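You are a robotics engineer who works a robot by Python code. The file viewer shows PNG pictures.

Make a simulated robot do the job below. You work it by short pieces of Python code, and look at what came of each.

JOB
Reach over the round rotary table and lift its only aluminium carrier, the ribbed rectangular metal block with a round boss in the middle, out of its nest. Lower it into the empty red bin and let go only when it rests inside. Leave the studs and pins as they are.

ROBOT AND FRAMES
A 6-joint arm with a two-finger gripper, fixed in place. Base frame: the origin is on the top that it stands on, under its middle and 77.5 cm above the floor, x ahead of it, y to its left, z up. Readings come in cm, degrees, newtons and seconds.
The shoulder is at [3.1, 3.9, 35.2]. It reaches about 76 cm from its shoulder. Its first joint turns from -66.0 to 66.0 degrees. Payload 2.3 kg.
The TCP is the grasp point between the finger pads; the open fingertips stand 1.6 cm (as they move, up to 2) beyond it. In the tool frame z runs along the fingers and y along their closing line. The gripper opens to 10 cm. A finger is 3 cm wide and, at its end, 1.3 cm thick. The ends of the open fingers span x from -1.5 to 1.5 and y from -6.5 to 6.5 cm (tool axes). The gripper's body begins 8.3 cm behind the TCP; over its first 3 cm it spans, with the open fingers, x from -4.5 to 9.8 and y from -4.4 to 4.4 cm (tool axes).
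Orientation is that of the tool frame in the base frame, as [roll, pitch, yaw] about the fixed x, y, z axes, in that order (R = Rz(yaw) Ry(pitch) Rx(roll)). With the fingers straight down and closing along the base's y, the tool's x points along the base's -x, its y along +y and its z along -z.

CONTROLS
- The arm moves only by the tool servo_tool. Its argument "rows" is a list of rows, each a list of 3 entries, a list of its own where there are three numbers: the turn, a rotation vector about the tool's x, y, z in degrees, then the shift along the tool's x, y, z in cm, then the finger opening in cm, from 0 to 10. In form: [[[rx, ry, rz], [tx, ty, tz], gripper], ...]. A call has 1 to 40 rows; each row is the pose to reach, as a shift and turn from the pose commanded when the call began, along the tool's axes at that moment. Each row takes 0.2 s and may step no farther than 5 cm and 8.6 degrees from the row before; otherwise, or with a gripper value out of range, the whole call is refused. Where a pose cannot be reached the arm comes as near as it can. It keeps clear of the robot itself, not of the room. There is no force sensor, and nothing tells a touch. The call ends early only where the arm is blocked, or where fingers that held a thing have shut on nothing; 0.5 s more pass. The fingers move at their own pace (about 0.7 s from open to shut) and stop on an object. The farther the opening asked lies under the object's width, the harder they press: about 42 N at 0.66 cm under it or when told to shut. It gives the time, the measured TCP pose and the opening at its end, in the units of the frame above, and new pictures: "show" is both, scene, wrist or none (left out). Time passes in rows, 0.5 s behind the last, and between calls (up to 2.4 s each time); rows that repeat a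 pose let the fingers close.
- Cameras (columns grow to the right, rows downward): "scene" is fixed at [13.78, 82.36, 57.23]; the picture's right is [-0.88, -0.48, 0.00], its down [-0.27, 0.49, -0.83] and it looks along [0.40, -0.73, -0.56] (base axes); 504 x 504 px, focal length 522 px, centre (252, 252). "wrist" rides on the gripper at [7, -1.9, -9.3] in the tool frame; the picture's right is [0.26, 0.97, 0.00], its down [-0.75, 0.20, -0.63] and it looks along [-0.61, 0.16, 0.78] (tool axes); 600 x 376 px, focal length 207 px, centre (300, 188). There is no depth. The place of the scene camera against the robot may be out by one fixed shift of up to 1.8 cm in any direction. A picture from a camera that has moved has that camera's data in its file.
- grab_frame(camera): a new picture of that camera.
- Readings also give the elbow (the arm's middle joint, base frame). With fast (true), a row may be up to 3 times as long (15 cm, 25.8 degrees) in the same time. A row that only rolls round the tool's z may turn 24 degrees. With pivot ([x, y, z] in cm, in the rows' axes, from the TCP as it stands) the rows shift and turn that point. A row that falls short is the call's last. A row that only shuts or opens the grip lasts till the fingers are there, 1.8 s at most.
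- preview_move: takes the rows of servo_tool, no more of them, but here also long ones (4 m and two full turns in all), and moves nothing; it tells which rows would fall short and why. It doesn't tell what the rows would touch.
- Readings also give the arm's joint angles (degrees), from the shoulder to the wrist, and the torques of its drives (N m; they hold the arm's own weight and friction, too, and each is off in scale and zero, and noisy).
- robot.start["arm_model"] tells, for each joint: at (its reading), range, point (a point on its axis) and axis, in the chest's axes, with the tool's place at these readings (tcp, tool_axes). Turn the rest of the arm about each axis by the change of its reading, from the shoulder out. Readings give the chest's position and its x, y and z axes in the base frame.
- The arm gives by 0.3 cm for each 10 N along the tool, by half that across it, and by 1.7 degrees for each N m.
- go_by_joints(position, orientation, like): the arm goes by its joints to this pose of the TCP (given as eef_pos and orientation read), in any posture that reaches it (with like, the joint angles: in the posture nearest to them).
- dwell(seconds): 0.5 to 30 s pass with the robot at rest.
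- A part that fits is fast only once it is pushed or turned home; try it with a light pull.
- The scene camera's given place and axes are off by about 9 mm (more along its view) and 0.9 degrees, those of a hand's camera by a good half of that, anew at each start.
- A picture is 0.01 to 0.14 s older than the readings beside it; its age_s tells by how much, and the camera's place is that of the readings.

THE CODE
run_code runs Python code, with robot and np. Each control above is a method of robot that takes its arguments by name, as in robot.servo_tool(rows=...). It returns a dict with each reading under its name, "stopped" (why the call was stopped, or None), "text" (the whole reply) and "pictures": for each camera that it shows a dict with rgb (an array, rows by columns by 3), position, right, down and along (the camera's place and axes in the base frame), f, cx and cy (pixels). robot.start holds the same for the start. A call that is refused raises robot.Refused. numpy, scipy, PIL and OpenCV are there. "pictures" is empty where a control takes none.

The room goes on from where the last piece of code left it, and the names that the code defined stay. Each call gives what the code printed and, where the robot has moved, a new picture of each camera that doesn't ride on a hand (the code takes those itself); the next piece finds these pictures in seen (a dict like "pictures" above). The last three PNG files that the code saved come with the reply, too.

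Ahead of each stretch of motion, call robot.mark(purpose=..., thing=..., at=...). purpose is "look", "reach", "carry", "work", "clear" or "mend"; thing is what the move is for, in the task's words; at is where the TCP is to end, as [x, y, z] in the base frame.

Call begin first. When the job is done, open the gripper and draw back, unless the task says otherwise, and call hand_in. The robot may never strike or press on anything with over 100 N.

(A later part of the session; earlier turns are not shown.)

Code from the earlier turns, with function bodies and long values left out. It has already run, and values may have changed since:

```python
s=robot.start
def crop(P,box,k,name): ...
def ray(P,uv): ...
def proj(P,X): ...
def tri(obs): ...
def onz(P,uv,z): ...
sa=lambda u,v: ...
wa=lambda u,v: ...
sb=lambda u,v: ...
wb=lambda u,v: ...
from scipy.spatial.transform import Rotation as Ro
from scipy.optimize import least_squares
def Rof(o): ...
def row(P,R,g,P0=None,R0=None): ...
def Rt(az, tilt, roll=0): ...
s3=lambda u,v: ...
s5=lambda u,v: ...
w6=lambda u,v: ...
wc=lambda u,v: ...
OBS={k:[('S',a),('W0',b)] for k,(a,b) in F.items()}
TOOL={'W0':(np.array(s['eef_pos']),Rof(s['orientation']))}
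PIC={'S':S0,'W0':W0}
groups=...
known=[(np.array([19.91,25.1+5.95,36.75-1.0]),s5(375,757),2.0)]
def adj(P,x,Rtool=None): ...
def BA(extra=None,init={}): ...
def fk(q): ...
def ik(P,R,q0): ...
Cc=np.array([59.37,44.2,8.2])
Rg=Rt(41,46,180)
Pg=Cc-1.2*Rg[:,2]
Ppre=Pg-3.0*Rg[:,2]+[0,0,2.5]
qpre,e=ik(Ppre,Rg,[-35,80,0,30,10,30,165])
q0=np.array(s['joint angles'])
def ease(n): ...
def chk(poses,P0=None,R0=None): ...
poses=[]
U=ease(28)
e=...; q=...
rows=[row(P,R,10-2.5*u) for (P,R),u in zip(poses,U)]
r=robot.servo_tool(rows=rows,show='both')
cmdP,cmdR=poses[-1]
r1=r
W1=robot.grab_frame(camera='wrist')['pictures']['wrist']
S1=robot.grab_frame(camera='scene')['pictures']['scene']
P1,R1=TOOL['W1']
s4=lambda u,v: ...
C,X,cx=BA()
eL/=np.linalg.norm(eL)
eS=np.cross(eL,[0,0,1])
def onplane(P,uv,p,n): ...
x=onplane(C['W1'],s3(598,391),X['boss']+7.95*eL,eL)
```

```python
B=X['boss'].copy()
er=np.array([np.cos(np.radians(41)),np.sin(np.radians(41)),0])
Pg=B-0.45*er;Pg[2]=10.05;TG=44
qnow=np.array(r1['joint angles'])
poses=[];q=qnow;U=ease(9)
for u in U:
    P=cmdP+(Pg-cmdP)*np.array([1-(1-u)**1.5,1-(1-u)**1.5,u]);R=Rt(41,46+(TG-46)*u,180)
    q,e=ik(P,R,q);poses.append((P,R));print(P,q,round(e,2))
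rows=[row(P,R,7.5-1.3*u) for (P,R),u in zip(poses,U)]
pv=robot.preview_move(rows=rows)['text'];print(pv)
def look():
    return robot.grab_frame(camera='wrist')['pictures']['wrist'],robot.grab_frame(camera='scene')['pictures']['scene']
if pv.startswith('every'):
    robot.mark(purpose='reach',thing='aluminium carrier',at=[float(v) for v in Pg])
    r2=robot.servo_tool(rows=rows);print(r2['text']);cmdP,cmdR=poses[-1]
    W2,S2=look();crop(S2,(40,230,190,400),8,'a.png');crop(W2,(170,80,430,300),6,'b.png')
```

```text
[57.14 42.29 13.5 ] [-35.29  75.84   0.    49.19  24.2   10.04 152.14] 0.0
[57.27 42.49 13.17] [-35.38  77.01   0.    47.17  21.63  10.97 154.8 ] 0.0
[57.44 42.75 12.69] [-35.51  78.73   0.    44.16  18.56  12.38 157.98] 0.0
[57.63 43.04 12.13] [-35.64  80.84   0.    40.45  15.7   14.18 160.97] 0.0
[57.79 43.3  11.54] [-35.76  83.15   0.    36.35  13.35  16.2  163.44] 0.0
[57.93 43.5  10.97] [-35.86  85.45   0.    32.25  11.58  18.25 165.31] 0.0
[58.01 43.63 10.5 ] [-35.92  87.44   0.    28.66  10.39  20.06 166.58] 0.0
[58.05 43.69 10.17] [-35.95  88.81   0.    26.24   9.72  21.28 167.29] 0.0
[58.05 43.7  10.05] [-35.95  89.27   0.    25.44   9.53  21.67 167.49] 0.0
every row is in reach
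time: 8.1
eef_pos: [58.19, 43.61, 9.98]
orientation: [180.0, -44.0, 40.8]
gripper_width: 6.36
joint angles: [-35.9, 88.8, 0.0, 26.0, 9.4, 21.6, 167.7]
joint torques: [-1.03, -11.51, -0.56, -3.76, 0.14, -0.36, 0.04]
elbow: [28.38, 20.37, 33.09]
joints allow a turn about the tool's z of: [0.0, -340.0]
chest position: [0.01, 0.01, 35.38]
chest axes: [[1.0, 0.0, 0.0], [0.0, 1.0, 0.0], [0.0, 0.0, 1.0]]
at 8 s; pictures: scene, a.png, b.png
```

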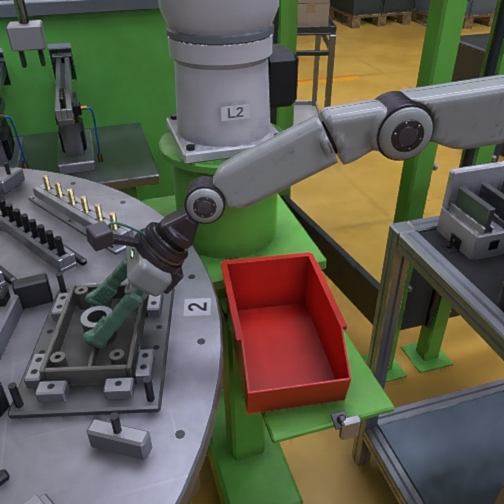

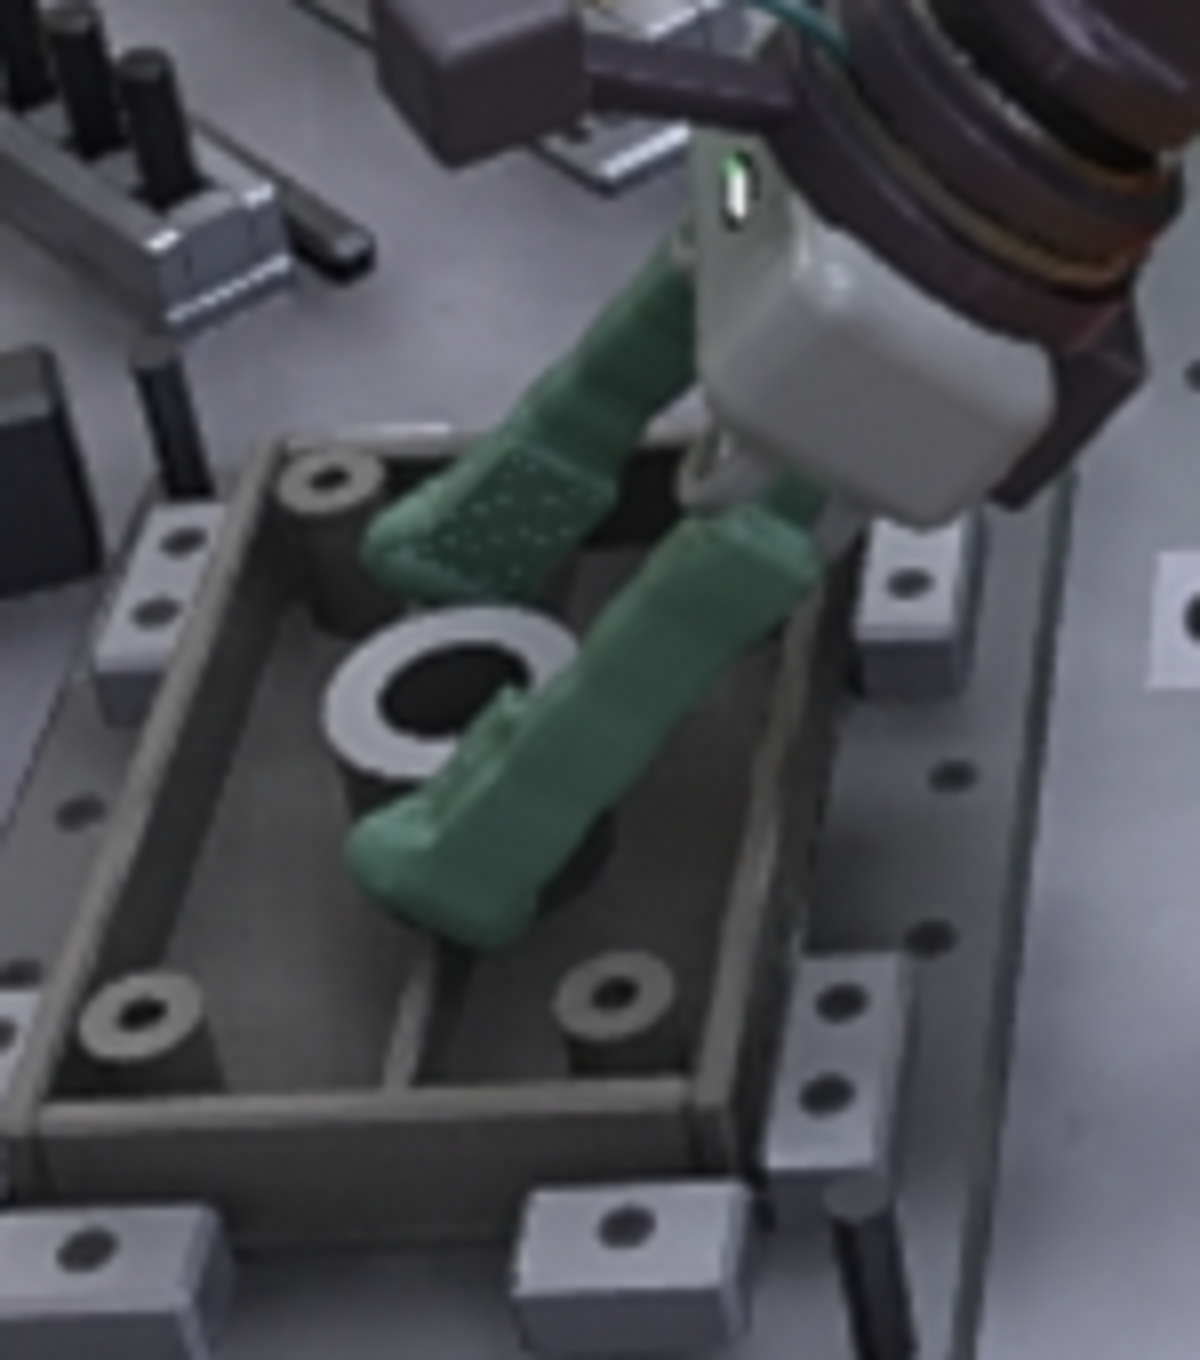

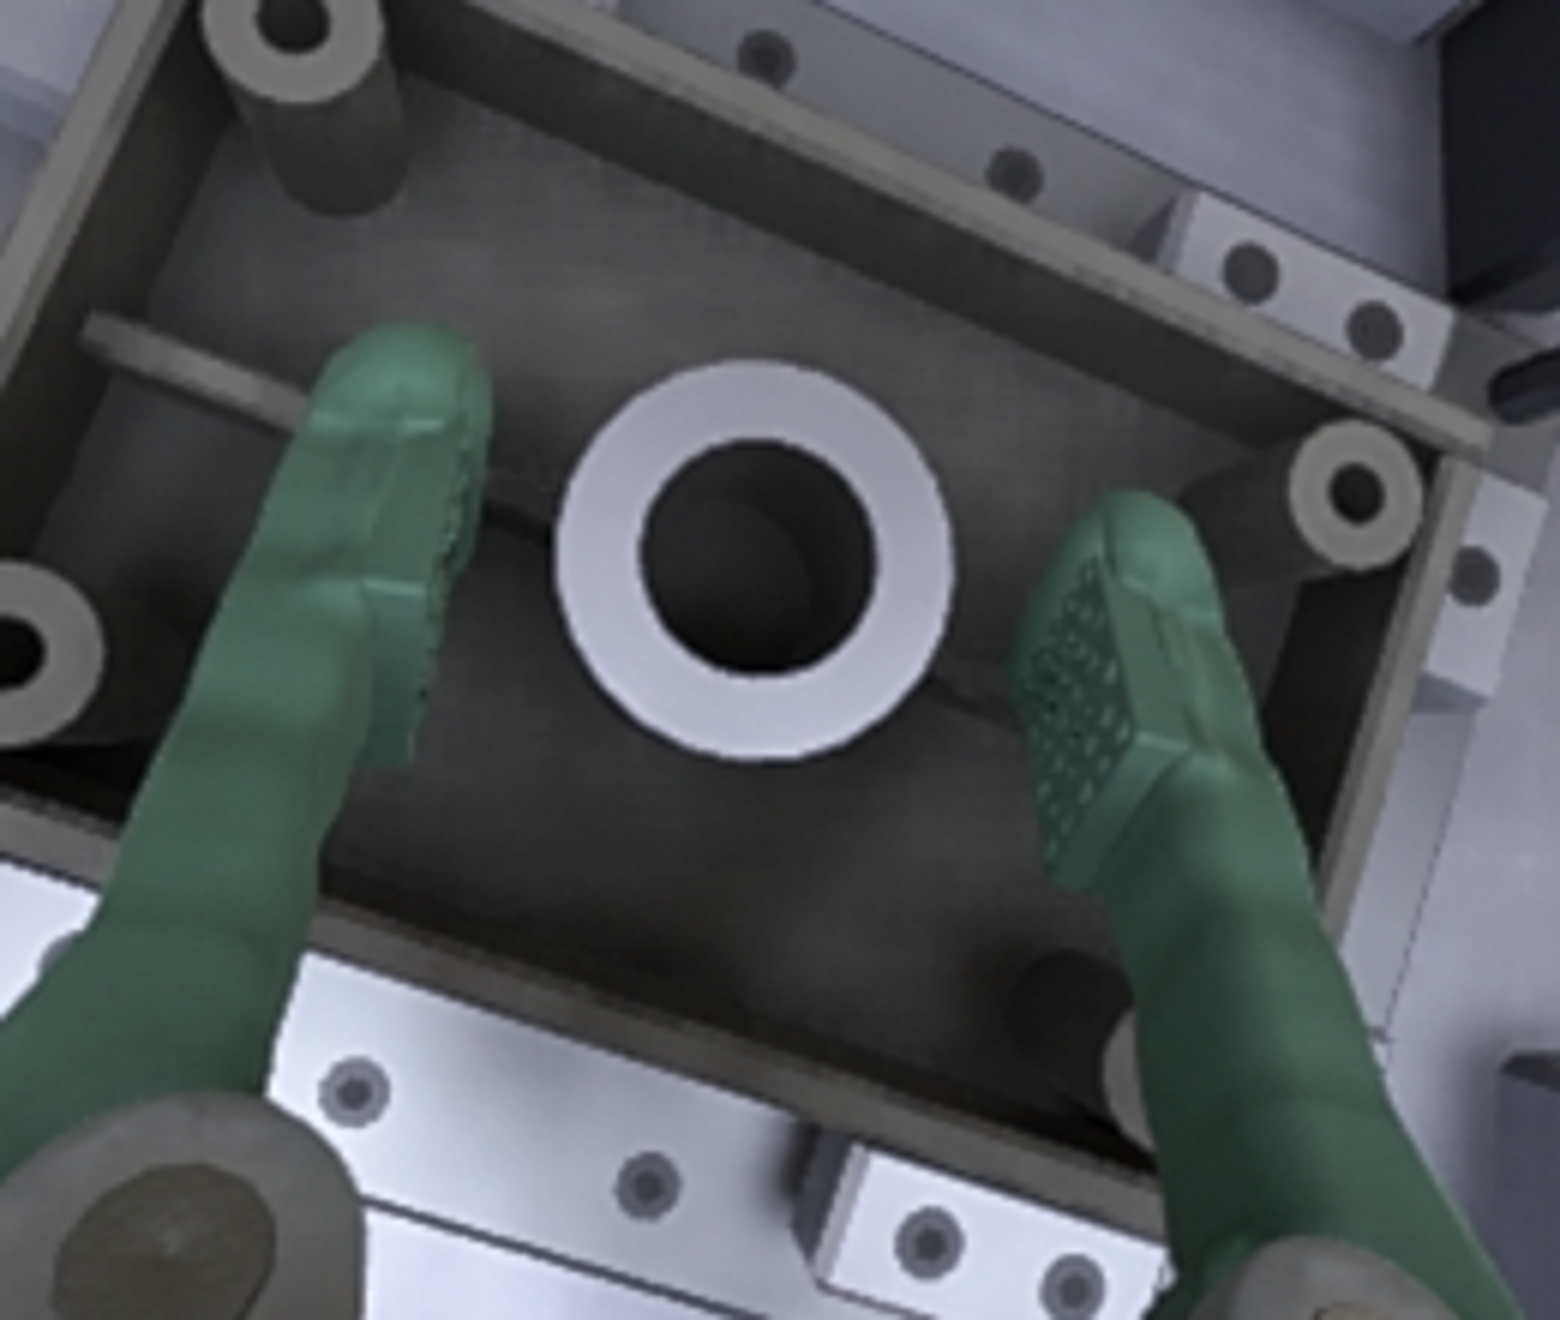

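```python
def cal(W,r): return adj(W,cx[6:12],Rof(r['orientation']))
CS=C['S'];CW2=cal(W2,r2);P2=np.array(r2['eef_pos']);R2=Rof(r2['orientation'])
s8=lambda u,v:(40+u/8,230+v/8); wd=lambda u,v:(170+u/6,80+v/6)
for n,a,b in [('boss',(455,692),(756,558)),('p4',(330,480),(1357,494)),('padR+',(520,445),(1135,737)),('padR-',(615,487),(1050,885)),('padL+',(510,687),(425,590))]:
    x,e=tri([(CS,s8(*a)),(CW2,wd(*b))]);print(n,x,R2.T@(x-P2),e)
print(proj(CW2,B),wd(756,558))
```

```text
boss [58.42 44.03  9.72] [ 0.14 -0.17  0.5 ] [array([-0.12,  0.02]), array([-0.04,  0.28])]
p4 [64.96 40.22  9.12] [1.49 6.99 2.64] [array([-0.3 , -0.07]), array([-0.31,  0.57])]
padR+ [59.62 40.6  12.08] [ 0.83  3.21 -2.12] [array([-0.7 ,  0.13]), array([-0.16,  1.76])]
padR- [58.48 39.71 10.95] [-1.    3.14 -2.32] [array([-0.39,  0.17]), array([0.09, 1.01])]
padL+ [55.53 45.42 12.09] [ 0.87 -3.11 -2.1 ] [array([-0.3 ,  0.05]), array([-0.09,  0.8 ])]
[295.99 174.  ] (296.0, 173.0)
at 8 s; pictures: none, as the robot has not moved
```

```python
r3=robot.servo_tool(rows=[[[0,0,0],[0,0,0],0]]);print(r3['text'])
W3,S3=look()
if 3.7<r3['gripper_width']<4.7:
    Pl=cmdP+[0,0,5.5];poses=[];q=np.array(r3['joint angles'])
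    for u in ease(9):
        P=cmdP+(Pl-cmdP)*u;poses.append((P,cmdR));q,e=ik(P,cmdR,q)
    print(q)
    rows=[row(P,R,0) for P,R in poses]
    pv=robot.preview_move(rows=rows)['text'];print(pv)
    if pv.startswith('every'):
        robot.mark(purpose='carry',thing='aluminium carrier',at=[float(v) for v in Pl])
        r4=robot.servo_tool(rows=rows);print(r4['text']);cmdP,cmdR=poses[-1]
W4,S4=look();crop(S4,(0,190,220,430),6,'a.png');crop(W4,(100,20,500,340),4,'b.png')
```

```text
time: 9.3
eef_pos: [58.07, 43.68, 10.16]
orientation: [179.6, -44.3, 41.2]
gripper_width: 4.21
joint angles: [-36.0, 88.5, 0.0, 26.9, 8.9, 20.6, 168.0]
joint torques: [-1.01, -10.37, -0.33, -2.14, -0.05, -0.07, 0.05]
elbow: [28.27, 20.34, 33.32]
joints allow a turn about the tool's z of: [0.0, -340.0]
chest position: [0.01, 0.01, 35.38]
chest axes: [[1.0, 0.0, 0.0001], [0.0, 1.0, 0.0], [-0.0001, 0.0, 1.0]]
[-35.95  79.11   0.    35.04   9.31  22.22 167.73]
every row is in reach
time: 11.4
eef_pos: [57.87, 43.57, 15.43]
orientation: [179.6, -44.0, 41.3]
gripper_width: 4.21
joint angles: [-36.0, 78.3, 0.0, 36.7, 8.7, 21.3, 168.2]
joint torques: [-0.11, -17.55, -0.48, -6.54, 0.2, -1.65, -0.05]
elbow: [27.93, 20.43, 38.92]
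joints allow a turn about the tool's z of: [0.0, -340.0]
chest position: [0.01, 0.01, 35.38]
chest axes: [[1.0, 0.0, -0.0001], [0.0, 1.0, -0.0001], [0.0001, 0.0001, 1.0]]
at 11 s; pictures: scene, a.png, b.png
```

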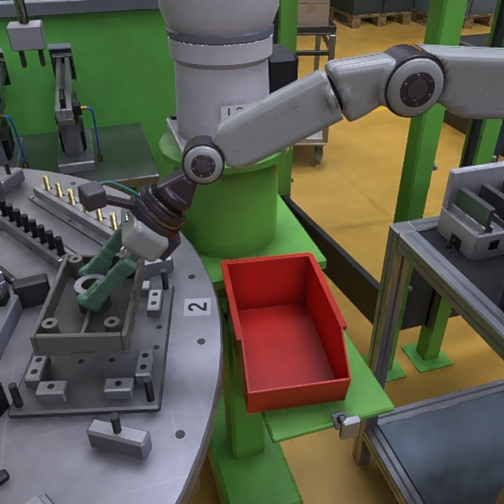

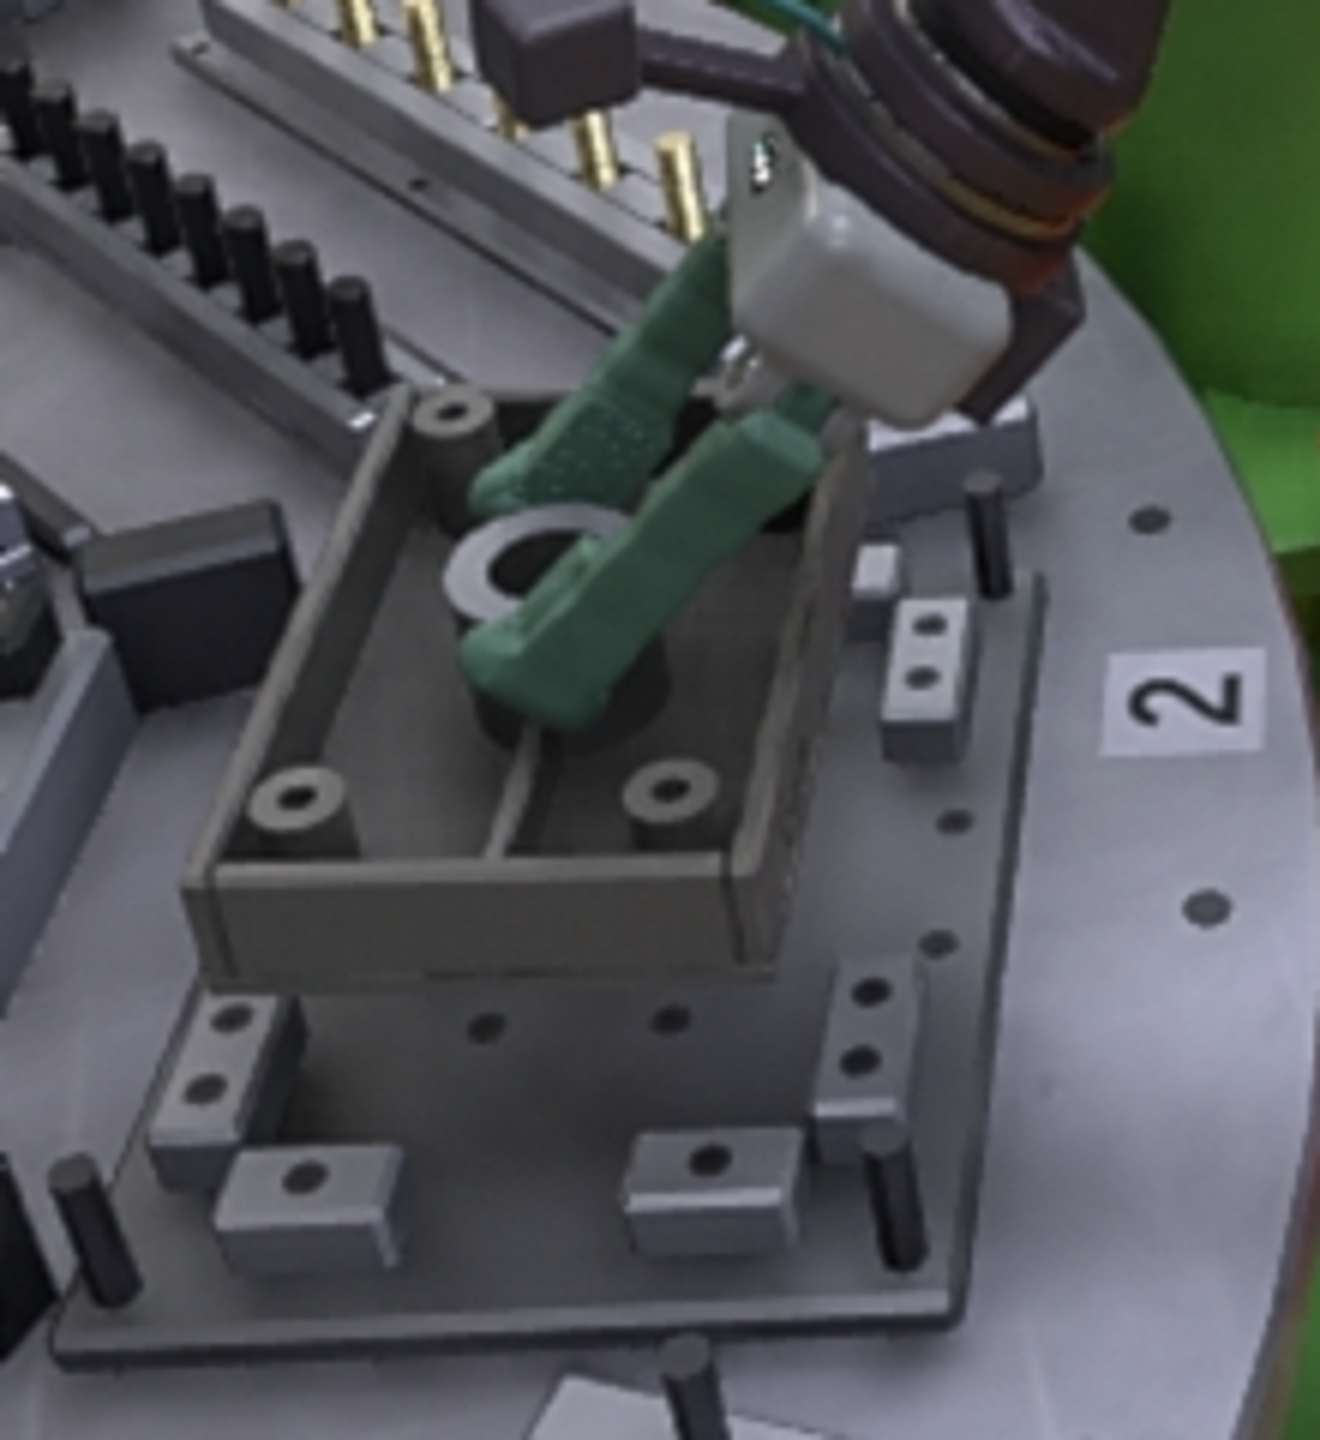

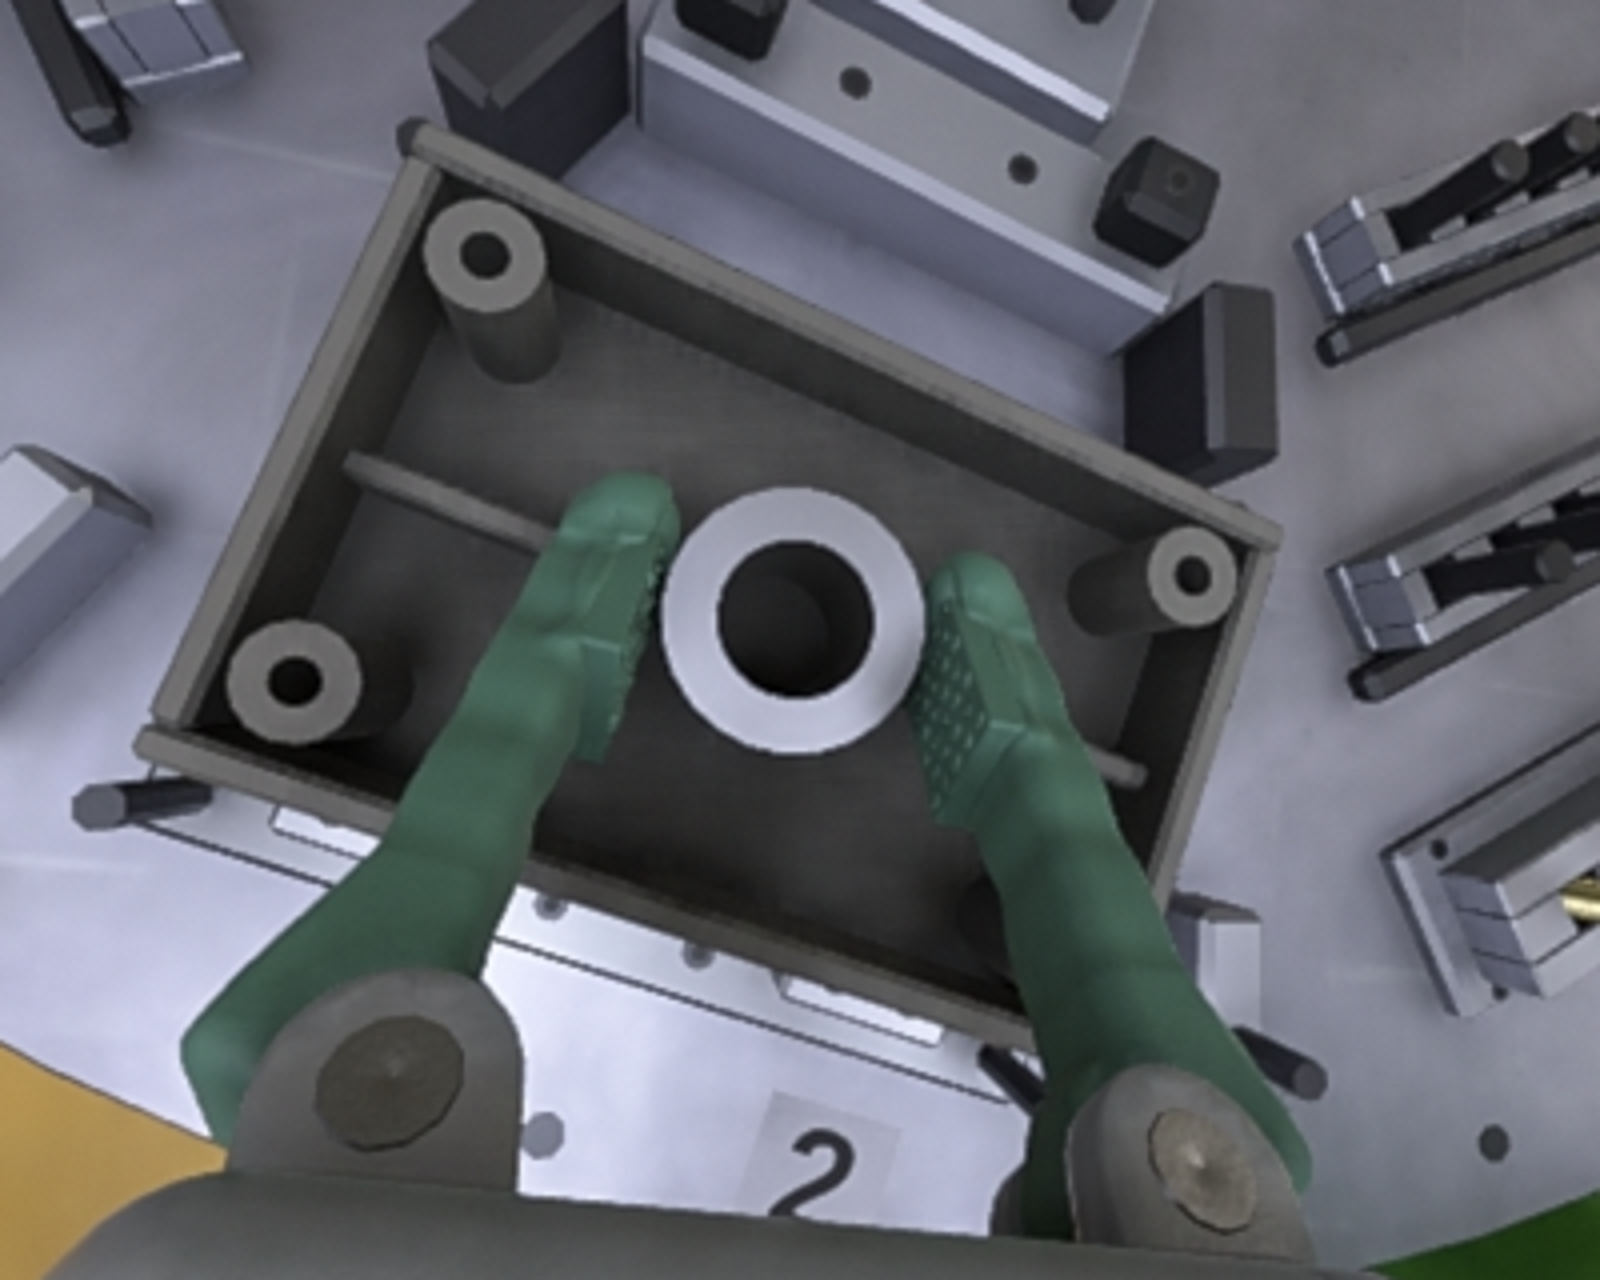

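```python
Rc0=np.c_[eS/np.linalg.norm(eS),np.cross([0,0,1],eS/np.linalg.norm(eS)),[0,0,1]];Oc0=np.r_[B[:2],5.6]
M={n:Rc0.T@(X[n]-Oc0) for n in('boss','p1','p2','p3','p4','c1','c2','c3','c4')};print(M)
def cpose(obs,O0,R0):
    def f(x):
        R=Ro.from_rotvec(x[3:]).as_matrix()@R0
        return np.concatenate([proj(c,x[:3]+R@M[n])-uv for c,n,uv in obs])
    o=least_squares(f,np.r_[O0,0,0,0]);R=Ro.from_rotvec(o.x[3:]).as_matrix()@R0
    print('carrier',o.x[:3],Ro.from_matrix(R).as_euler('xyz',degrees=True),'rms',np.sqrt(np.mean(o.fun**2)))
    return o.x[:3],R
CW4=cal(W4,r4);P4=np.array(r4['eef_pos']);R4=Rof(r4['orientation'])
we=lambda u,v:(100+u/4,20+v/4); se=lambda u,v:(u/6,190+v/6)
Oc,Rc=cpose([(CW4,'boss',we(795,619)),(CW4,'p3',we(485,254)),(CW4,'p2',we(295,681)),(CW4,'p4',we(1192,576)),(CS,'p4',se(453,412)),(CS,'p3',se(297,798)),(CS,'p2',se(670,790))],Oc0+[0,0,5.3],Rc0)
Oct=R4.T@(Oc-P4);Rct=R4.T@Rc;print(Oct,R4.T@(Oc+Rc@M['boss']-P4))
# bin frame
a=np.mean([np.arctan2(*(X[p]-X[q])[1::-1]) for p,q in[('bBL','bBR'),('bFL','bFR'),('bFLb','bFRb'),('bML','bMR')]])
a2=np.mean([np.arctan2(*(X[p]-X[q])[1::-1]) for p,q in[('bFL','bBL'),('bFR','bBR')]])-np.pi/2
print(np.degrees([a,a2]));AB=np.degrees((a+a2)/2)
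Rb=Ro.from_euler('z',AB,degrees=True).as_matrix();Ob=np.r_[np.mean([X[n][:2] for n in('bBL','bBR','bFLb','bFRb')],0),-9.6]
print(Ob,{n:Rb.T@(X[n]-Ob) for n in X if n[0]=='b' and n[1].isupper()})
# motor box corners in tool frame
for uv in[(975,422),(1085,320),(1075,255)]:
    x=onplane(CS,se(*uv),P4+R4@[-4.5,0,0],R4[:,0]);print(R4.T@(x-P4))
x=onplane(CS,se(975,422),P4+R4@[0,0,-8.3],R4[:,2]);print(R4.T@(x-P4))
```

```text
{'boss': array([0.  , 0.  , 4.13]), 'p1': array([-3.57, -6.62,  3.52]), 'p2': array([-3.59,  6.59,  3.52]), 'p3': array([3.64, 6.57, 3.52]), 'p4': array([ 3.62, -6.59,  3.52]), 'c1': array([-5.37, -8.36,  3.  ]), 'c2': array([-5.42,  8.38,  2.99]), 'c3': array([5.38, 8.37, 3.02]), 'c4': array([ 5.45, -8.56,  3.02])}
carrier [58.32 43.89 10.93] [ 0.19 -1.33 31.09] rms 0.2608702860768565
[-2.73  0.03  3.61] [0.07 0.05 0.58]
[37.76 37.53]
[41.91 21.02 -9.6 ] {'bBL': array([  7.41, -11.77,  11.33]), 'bML': array([ 8.51,  7.42, 11.32]), 'bMR': array([-8.36,  7.38, 11.31]), 'bFR': array([-7.61, 13.06,  6.22]), 'bFL': array([ 7.74, 13.21,  6.23]), 'bFRb': array([-7.72, 11.7 , -0.3 ]), 'bBR': array([ -7.39, -11.67,  11.33]), 'bMLi': array([ 7.53,  7.58, 11.34]), 'bMRi': array([-7.43,  7.37, 11.33]), 'bFLb': array([ 7.7 , 11.74, -0.32]), 'bBLf': array([  7.89, -11.78,  -0.  ]), 'bBRf': array([ -7.42, -11.8 ,  -0.  ])}
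[-4.5  -0.98 -7.91]
[ -4.5   -1.53 -11.44]
[ -4.5    0.88 -11.53]
[-4.11 -1.78 -8.3 ]
at 11 s; pictures: none, as the robot has not moved
```

```python
pins={'blk':tri([(CS,s3(447,738)),(C['W1'],s3(1322,845))])[0],'n2':tri([(CS,sa(884,778)),(C['W1'],s3(313,606))])[0]}
pins['n1']=onz(CS,sa(983,122),pins['n2'][2]);print(pins)
Ry=lambda d:Ro.from_euler('y',d,degrees=True).as_matrix()
pc=np.array([0,0,3.65]);pt=Oct+Rct@pc;print(pt)
def inbin(ue,ze,phi,piv,v=0):
    # far bottom edge at (ue,v,ze) in the bin frame, carrier tilt phi, slip piv about the closing line
    Rc_=Rb@Ry(phi);O=Ob+Rb@[ue,v,ze]-Rc_@[5.4,0,0]
    R=Rc_@Rct.T@Ry(-piv);return O+Rc_@pc-R@pt,R
g=np.array([[x,y,0] for x in np.linspace(-5.4,5.4,12) for y in np.linspace(-8.4,8.4,18)])
tc=least_squares(lambda p:[np.linalg.norm(X[n][:2]-p[:2])-p[2] for n in groups[3]],[85,65,45]).x;print('table',tc)
def clr(P,R):
    pts=P+(Oct+g@Rct.T)@R.T
    d=min(np.min(np.hypot(np.linalg.norm(pts[:,:2]-p[:2],axis=1),np.maximum(0,pts[:,2]-p[2]))) for p in pins.values())
    dt=np.min(np.hypot(np.maximum(0,np.linalg.norm(pts[:,:2]-tc[:2],axis=1)-tc[2]-3.2),np.maximum(0,pts[:,2]-4.45)))
    return np.array([pts[:,2].min(),d,dt])
rim=np.array([Ob+Rb@[u,v,11.33] for u in(-7.43,-7.9,-8.4) for v in np.linspace(-11,7.4,80)])
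def boxclr(P,R):
    t=(rim-P)@R;o=[]
    for lo,hi in[((-4.5,-1.8,-11.6),(0,1.8,-8.2)),((-2.8,-4.4,-12),(2.8,4.4,-8.3)),((-3.8,-3.8,-16),(3.8,3.8,-11.6))]:
        o.append(np.linalg.norm(np.maximum(0,np.maximum(lo-t,t-hi)),axis=1).min())
    return round(min(o),2)
PH=18
Ph,Rh=inbin(5.0,11.5,PH,0);print(Ph,Rh[:,2])
rv=Ro.from_matrix(cmdR.T@Rh).as_rotvec()
K=np.array([cmdP,cmdP+[-4,-4,4.5],Ph+[-0.5,-0.5,11],Ph])
carry=[];q=np.array(r4['joint angles'])
for u in ease(22):
    P=np.array([(1-u)**3,3*u*(1-u)**2,3*u*u*(1-u),u**3])@K;R=cmdR@Ro.from_rotvec(rv*u).as_matrix()
    q,e=ik(P,R,q);carry.append((P,R));print(P,q,round(e,2),clr(P,R))
print(chk(carry))
for u in ease(6):
    P,R=inbin(5.0+0.8*u,11.5*(1-u),PH,0);q,e=ik(P,R,q);print('down',P,q,boxclr(P,R))
for u in np.linspace(0,1,6):
    P,R=inbin(5.8,0,PH*(1-u),26*u);q,e=ik(P,R,q);print('piv',P,q,boxclr(P,R),np.degrees(np.arccos(-R[2,2])).round(1))
print(robot.preview_move(rows=[row(P,R,0) for P,R in carry])['text'])
```

```text
{'blk': array([62.48, 27.46,  9.88]), 'n2': array([46.17, 49.23,  9.01]), 'n1': array([57.31, 30.71,  9.01])}
[-0.26  0.05  0.93]
table [97.22 67.58 58.88]
[42.59 21.51  7.99] [ 0.25  0.34 -0.91]
[57.98 43.63 15.63] [-35.92  78.64   0.    35.85   9.51  22.02 167.48] 0.0 [10.95  3.89  6.5 ]
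[57.76 43.4  15.86] [-35.84  77.29   0.    38.17  10.15  21.42 166.71] 0.0 [11.21  3.79  6.76]
[57.39 42.98 16.19] [-35.68  75.15   0.    41.87  11.29  20.46 165.32] 0.0 [11.6   3.66  7.15]
[56.84 42.34 16.6 ] [-35.41  72.37   0.    46.76  13.08  19.18 163.16] 0.0 [12.    3.63  7.55]
[56.11 41.44 17.03] [-35.02  69.11   0.    52.62  15.74  17.64 159.99] 0.0 [12.35  3.86  7.9 ]
[55.19 40.25 17.43] [-34.46  65.52   0.    59.18  19.56  15.96 155.48] 0.0 [12.67  4.09  8.22]
[54.09 38.77 17.77] [-33.73  61.8    0.    66.19  24.94  14.26 149.19] 0.0 [12.9   4.31  8.45]
[52.84 37.03 17.98] [-32.81  58.12   0.    73.38  32.34  12.69 140.68] 0.0 [13.01  4.41  8.56]
[51.48 35.09 18.04] [-31.69  54.66   0.    80.49  42.03  11.41 129.63] 0.0 [12.97  4.28  8.52]
[50.06 33.02 17.92] [-30.39  51.6    0.    87.27  53.8   10.6  116.28] 0.0 [12.73  3.78  8.28]
[48.63 30.92 17.58] [-28.96  49.09   0.    93.49  66.55  10.34 101.74] 0.0 [12.27  3.8   7.82]
[47.27 28.88 17.04] [-27.44  47.27   0.    98.98  78.73  10.59  87.63] 0.0 [11.6   5.02  7.15]
[46.03 26.99 16.28] [-25.93  46.22   0.   103.57  89.16  11.21  75.21] 0.0 [10.73  6.7   6.28]
[44.96 25.34 15.34] [-24.52  45.97   0.   107.15  97.51  12.01  64.93] 0.0 [9.68 8.44 5.24]
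[44.09 23.99 14.24] [-23.29  46.48   0.   109.69 103.92  12.84  56.75] 0.0 [ 8.49 10.    4.47]
[43.44 22.95 13.05] [-22.32  47.6    0.   111.2  108.67  13.55  50.5 ] 0.0 [ 7.21 11.24  4.21]
[42.99 22.23 11.83] [-21.64  49.16   0.   111.8  112.01  14.09  46.  ] 0.0 [ 5.91 12.11  4.34]
[42.73 21.8  10.65] [-21.23  50.93   0.   111.66 114.14  14.42  43.04] 0.0 [ 4.67 12.66  4.67]
[42.61 21.58  9.59] [-21.03  52.67   0.   111.04 115.3   14.57  41.36] 0.0 [ 3.56 12.96  4.98]
[42.57 21.51  8.75] [-20.98  54.14   0.   110.25 115.76  14.58  40.62] 0.0 [ 2.68 13.08  5.11]
[42.58 21.51  8.19] [-21.    55.14   0.   109.6  115.83  14.55  40.42] 0.0 [ 2.11 13.11  5.15]
[42.59 21.51  7.99] [-21.01  55.5    0.   109.35 115.81  14.53  40.4 ] 0.0 [ 1.9  13.11  5.16]
[2.56 1.39]
down [42.64 21.55  7.14] [-21.03  57.09   0.   108.62 118.72  14.91  37.42] 10.93
down [42.75 21.64  5.01] [-21.09  61.06   0.   106.54 124.67  15.9   31.31] 8.84
down [42.91 21.76  2.24] [-21.17  66.26   0.   103.31 130.05  17.08  25.78] 6.16
down [43.06 21.87 -0.53] [-21.25  71.47   0.    99.48 133.43  17.99  22.31] 3.57
down [43.18 21.96 -2.65] [-21.31  75.51   0.    96.12 134.97  18.45  20.75] 1.81
down [43.22 22.   -3.51] [-21.33  77.13   0.    94.67 135.36  18.57  20.36] 1.42
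piv [43.22 22.   -3.51] [-21.33  77.13   0.    94.67 135.36  18.57  20.36] 1.42 25.1
piv [42.98 21.84 -3.76] [-21.79  77.2    0.    94.24 134.75  16.56  21.06] 1.28 23.4
piv [42.76 21.68 -4.04] [-22.28  77.35   0.    93.71 133.97  14.51  21.99] 1.14 21.7
piv [42.55 21.54 -4.34] [-22.8   77.59   0.    93.05 132.88  12.42  23.32] 1.02 20.0
piv [42.36 21.41 -4.65] [-23.34  77.9    0.    92.27 131.18  10.3   25.31] 0.92 18.3
piv [42.18 21.29 -4.99] [-23.9   78.31   0.    91.36 128.29   8.16  28.57] 0.84 16.7
every row is in reach
at 11 s; pictures: scene
```

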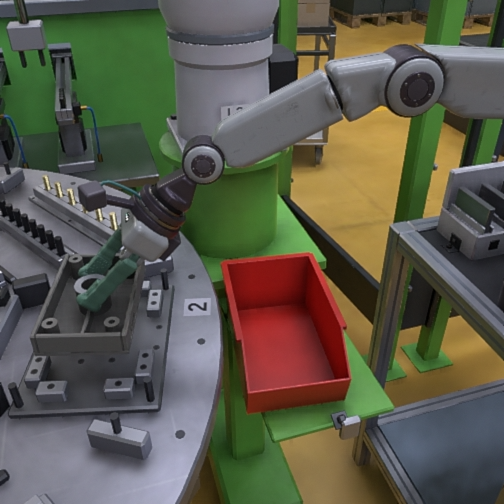

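```python
robot.mark(purpose='carry',thing='aluminium carrier',at=[float(v) for v in Ph])
r5=robot.servo_tool(rows=[row(P,R,0) for P,R in carry]);print(r5['text']);cmdP,cmdR=carry[-1]
W5,S5=look();crop(S5,(180,170,390,430),6,'a.png');crop(W5,(100,20,500,340),4,'b.png')
```

```text
time: 16.1
eef_pos: [42.54, 21.38, 7.72]
orientation: [-176.9, -24.9, 45.6]
gripper_width: 4.21
joint angles: [-20.9, 55.4, 0.0, 109.6, 117.2, 14.6, 39.1]
joint torques: [-0.66, -12.29, -0.31, -2.77, 0.18, 0.82, -0.04]
elbow: [28.65, 11.0, 49.82]
joints allow a turn about the tool's z of: [130.0, -210.0]
chest position: [0.01, 0.01, 35.38]
chest axes: [[1.0, 0.0, -0.0001], [0.0, 1.0, 0.0], [0.0001, 0.0, 1.0]]
at 16 s; pictures: scene, a.png, b.png
```

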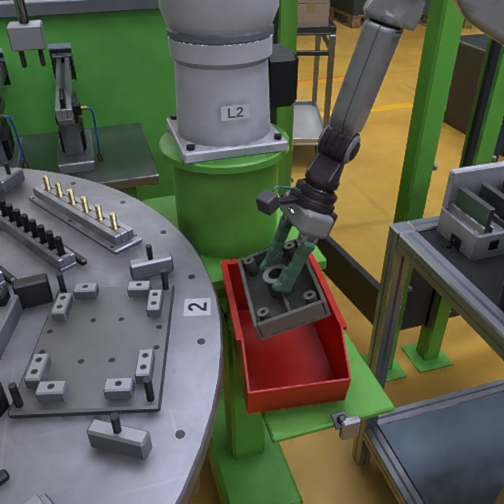

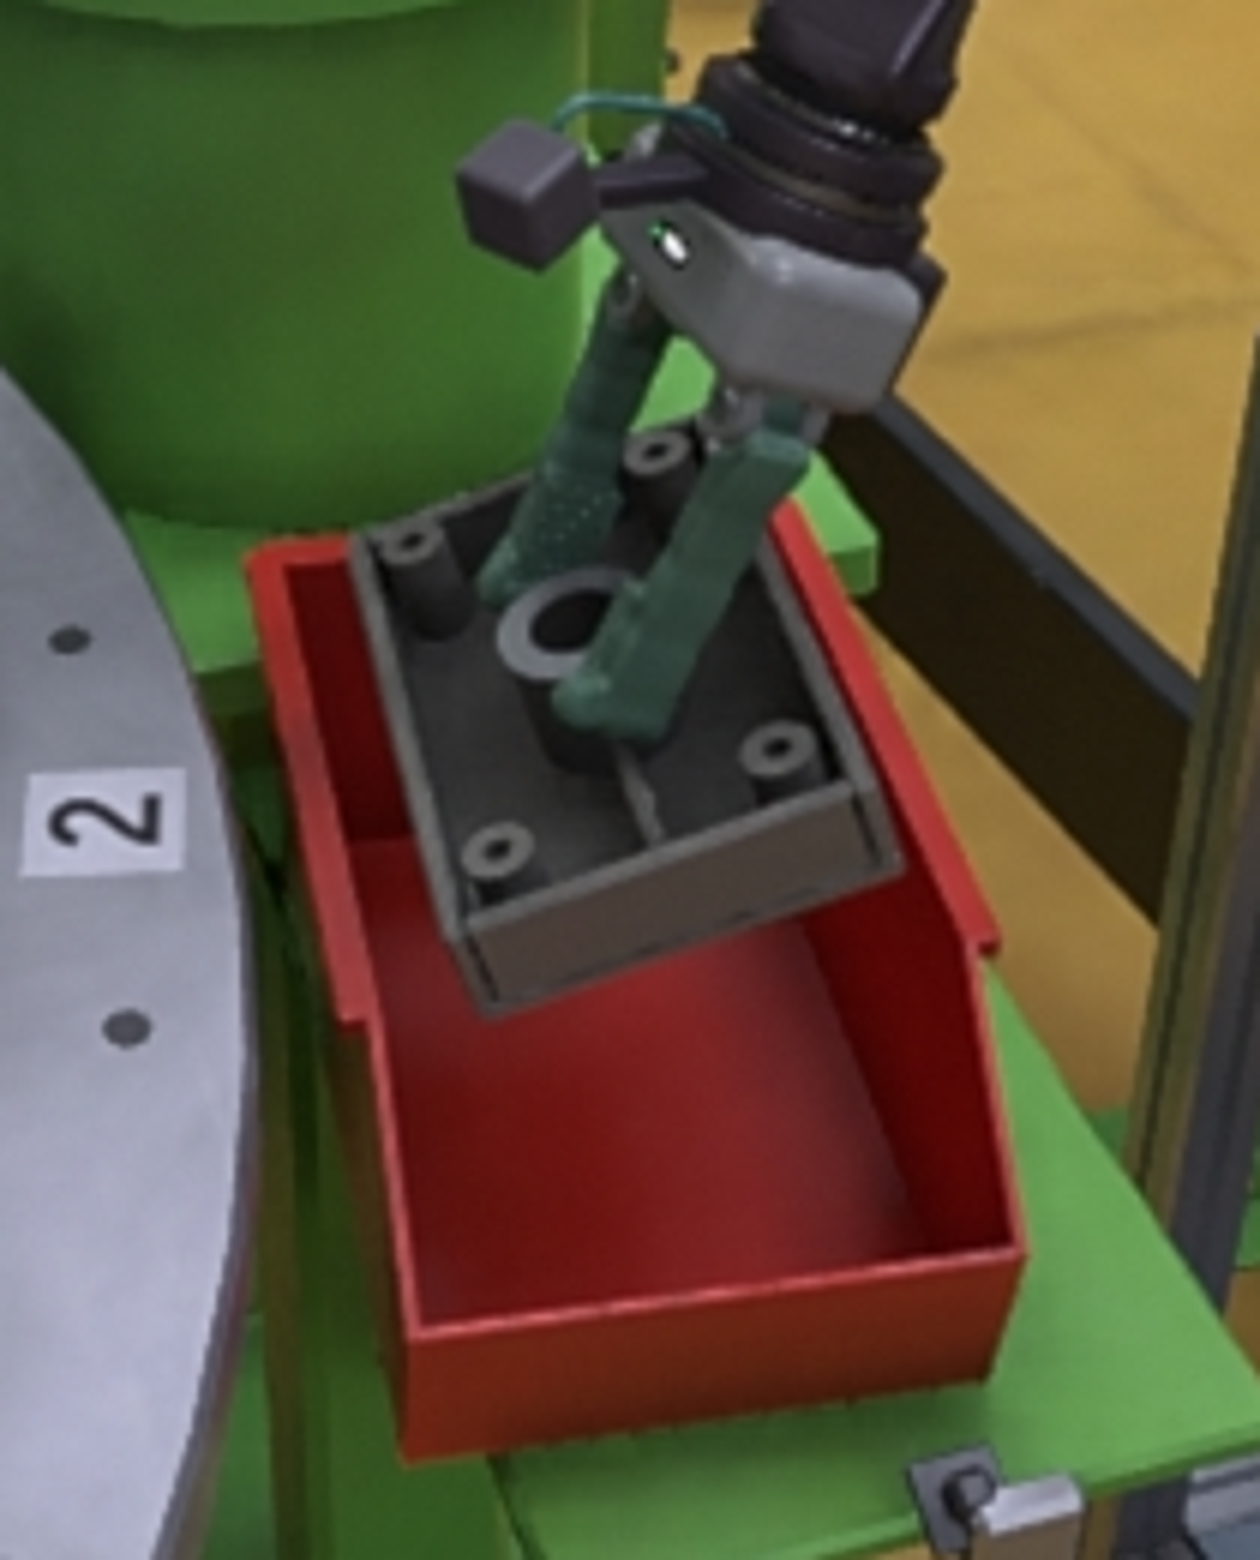

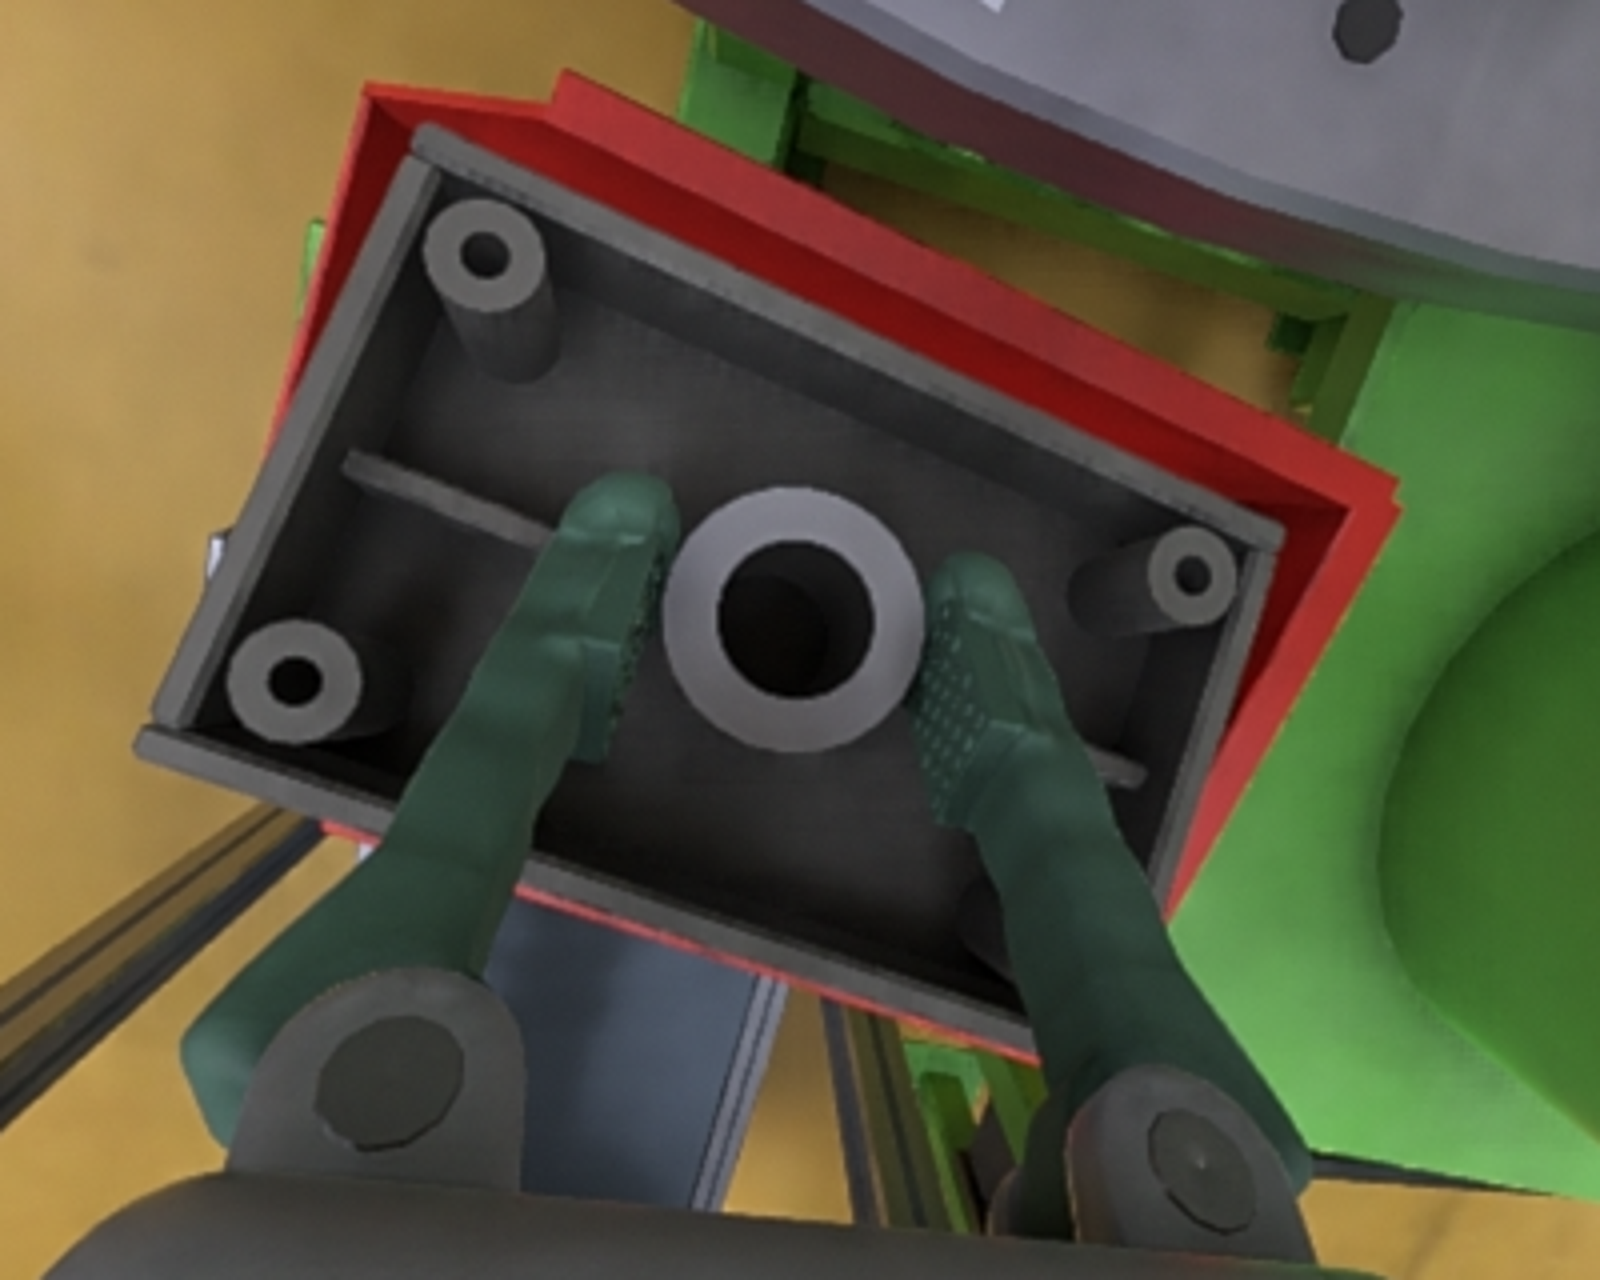

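```python
CW5=cal(W5,r5);sf=lambda u,v:(180+u/6,170+v/6)
for n,uv in[('bML',(567,68)),('bBL',(1346,509)),('bFL',(366,83)),('bMR',(322,836)),('t2',(1367,28))]:
    x,e=tri([(CS,OBS[n][0][1]),(CW5,we(*uv))]);print(n,Rb.T@(x-Ob),Rb.T@(x-X[n]),e)
O5,Rc5=cpose([(CW5,'boss',we(795,619)),(CW5,'p3',we(484,254)),(CW5,'p2',we(295,681)),(CW5,'p4',we(1192,575)),(CS,'p4',sf(412,542)),(CS,'p3',sf(497,850)),(CS,'p2',sf(777,749)),(CS,'p1',sf(656,452))],Ph-[0,0,4],Rb@Ry(18))
for p in[(5.4,8.4,0),(5.4,-8.4,0),(5.4,8.4,3),(5.4,-8.4,3),(-5.4,8.4,0),(-5.4,-8.4,0)]: print(p,Rb.T@(O5+Rc5@p-Ob))
print((proj(CS,O5+Rc5@[5.4,8.4,0])-[180,170])*6,(proj(CS,O5+Rc5@[-5.4,8.4,0])-[180,170])*6)
```

```text
bML [ 8.42  7.44 11.27] [-0.09  0.02 -0.05] [array([0.6 , 0.14]), array([ 0.64, -1.01])]
bBL [  7.36 -11.54  11.4 ] [-0.05  0.23  0.08] [array([0.37, 0.25]), array([ 0.89, -0.39])]
bFL [ 7.64 13.25  6.26] [-0.1   0.04  0.03] [array([0.81, 0.09]), array([ 0.57, -1.06])]
bMR [-8.5   7.39 11.38] [-0.15  0.01  0.07] [array([ 1.17, -0.76]), array([ 0.82, -2.25])]
t2 [13.93 -5.65 13.9 ] [-0.07 -0.01 -0.12] [array([0.45, 0.47]), array([ 1.73, -1.01])]
carrier [41.71 20.79  3.45] [ 0.07 18.04 37.76] rms 0.5830475487843177
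(5.4, 8.4, 0) [ 4.82  8.35 11.39]
(5.4, -8.4, 0) [ 4.85 -8.45 11.37]
(5.4, 8.4, 3) [ 5.75  8.34 14.24]
(5.4, -8.4, 3) [ 5.77 -8.46 14.22]
(-5.4, 8.4, 0) [-5.45  8.33 14.73]
(-5.4, -8.4, 0) [-5.42 -8.47 14.71]
[ 493.19 1025.05] [909.87 872.54]
at 16 s; pictures: none, as the robot has not moved
```

```python
poses=[inbin(5.0+0.85*u,0.1+11.4*(1-u),PH,0) for u in ease(14)]
poses+=[inbin(5.85,0.1*(1-u),PH*(1-0.5*u),26*0.5*u) for u in ease(6)]
rows=[row(P,R,0) for P,R in poses];pv=robot.preview_move(rows=rows)['text'];print(pv,chk(poses))
if pv.startswith('every'):
    robot.mark(purpose='carry',thing='aluminium carrier',at=[float(v) for v in poses[-1][0]])
    r6=robot.servo_tool(rows=rows);print(r6['text']);cmdP,cmdR=poses[-1];print(cmdP,Ro.from_matrix(cmdR).as_euler('xyz',degrees=True))
    W6,S6=look();crop(S6,(190,210,390,430),6,'a.png');crop(W6,(100,20,500,340),4,'b.png')
```

```text
every row is in reach [1.22 1.06]
time: 20.4
eef_pos: [42.65, 21.51, -4.23]
orientation: [-178.6, -20.8, 47.0]
gripper_width: 4.21
joint angles: [-22.3, 77.2, 0.0, 93.6, 132.8, 13.4, 23.1]
joint torques: [-0.46, -11.87, -0.43, -2.13, 0.06, 0.61, -0.08]
elbow: [32.24, 13.19, 39.41]
joints allow a turn about the tool's z of: [150.0, -190.0]
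chest position: [0.01, 0.01, 35.38]
chest axes: [[1.0, 0.0, 0.0], [0.0, 1.0, 0.0], [0.0, 0.0, 1.0]]
[42.69 21.64 -4.19] [-178.6   -20.79   47.  ]
at 20 s; pictures: scene, a.png, b.png
```

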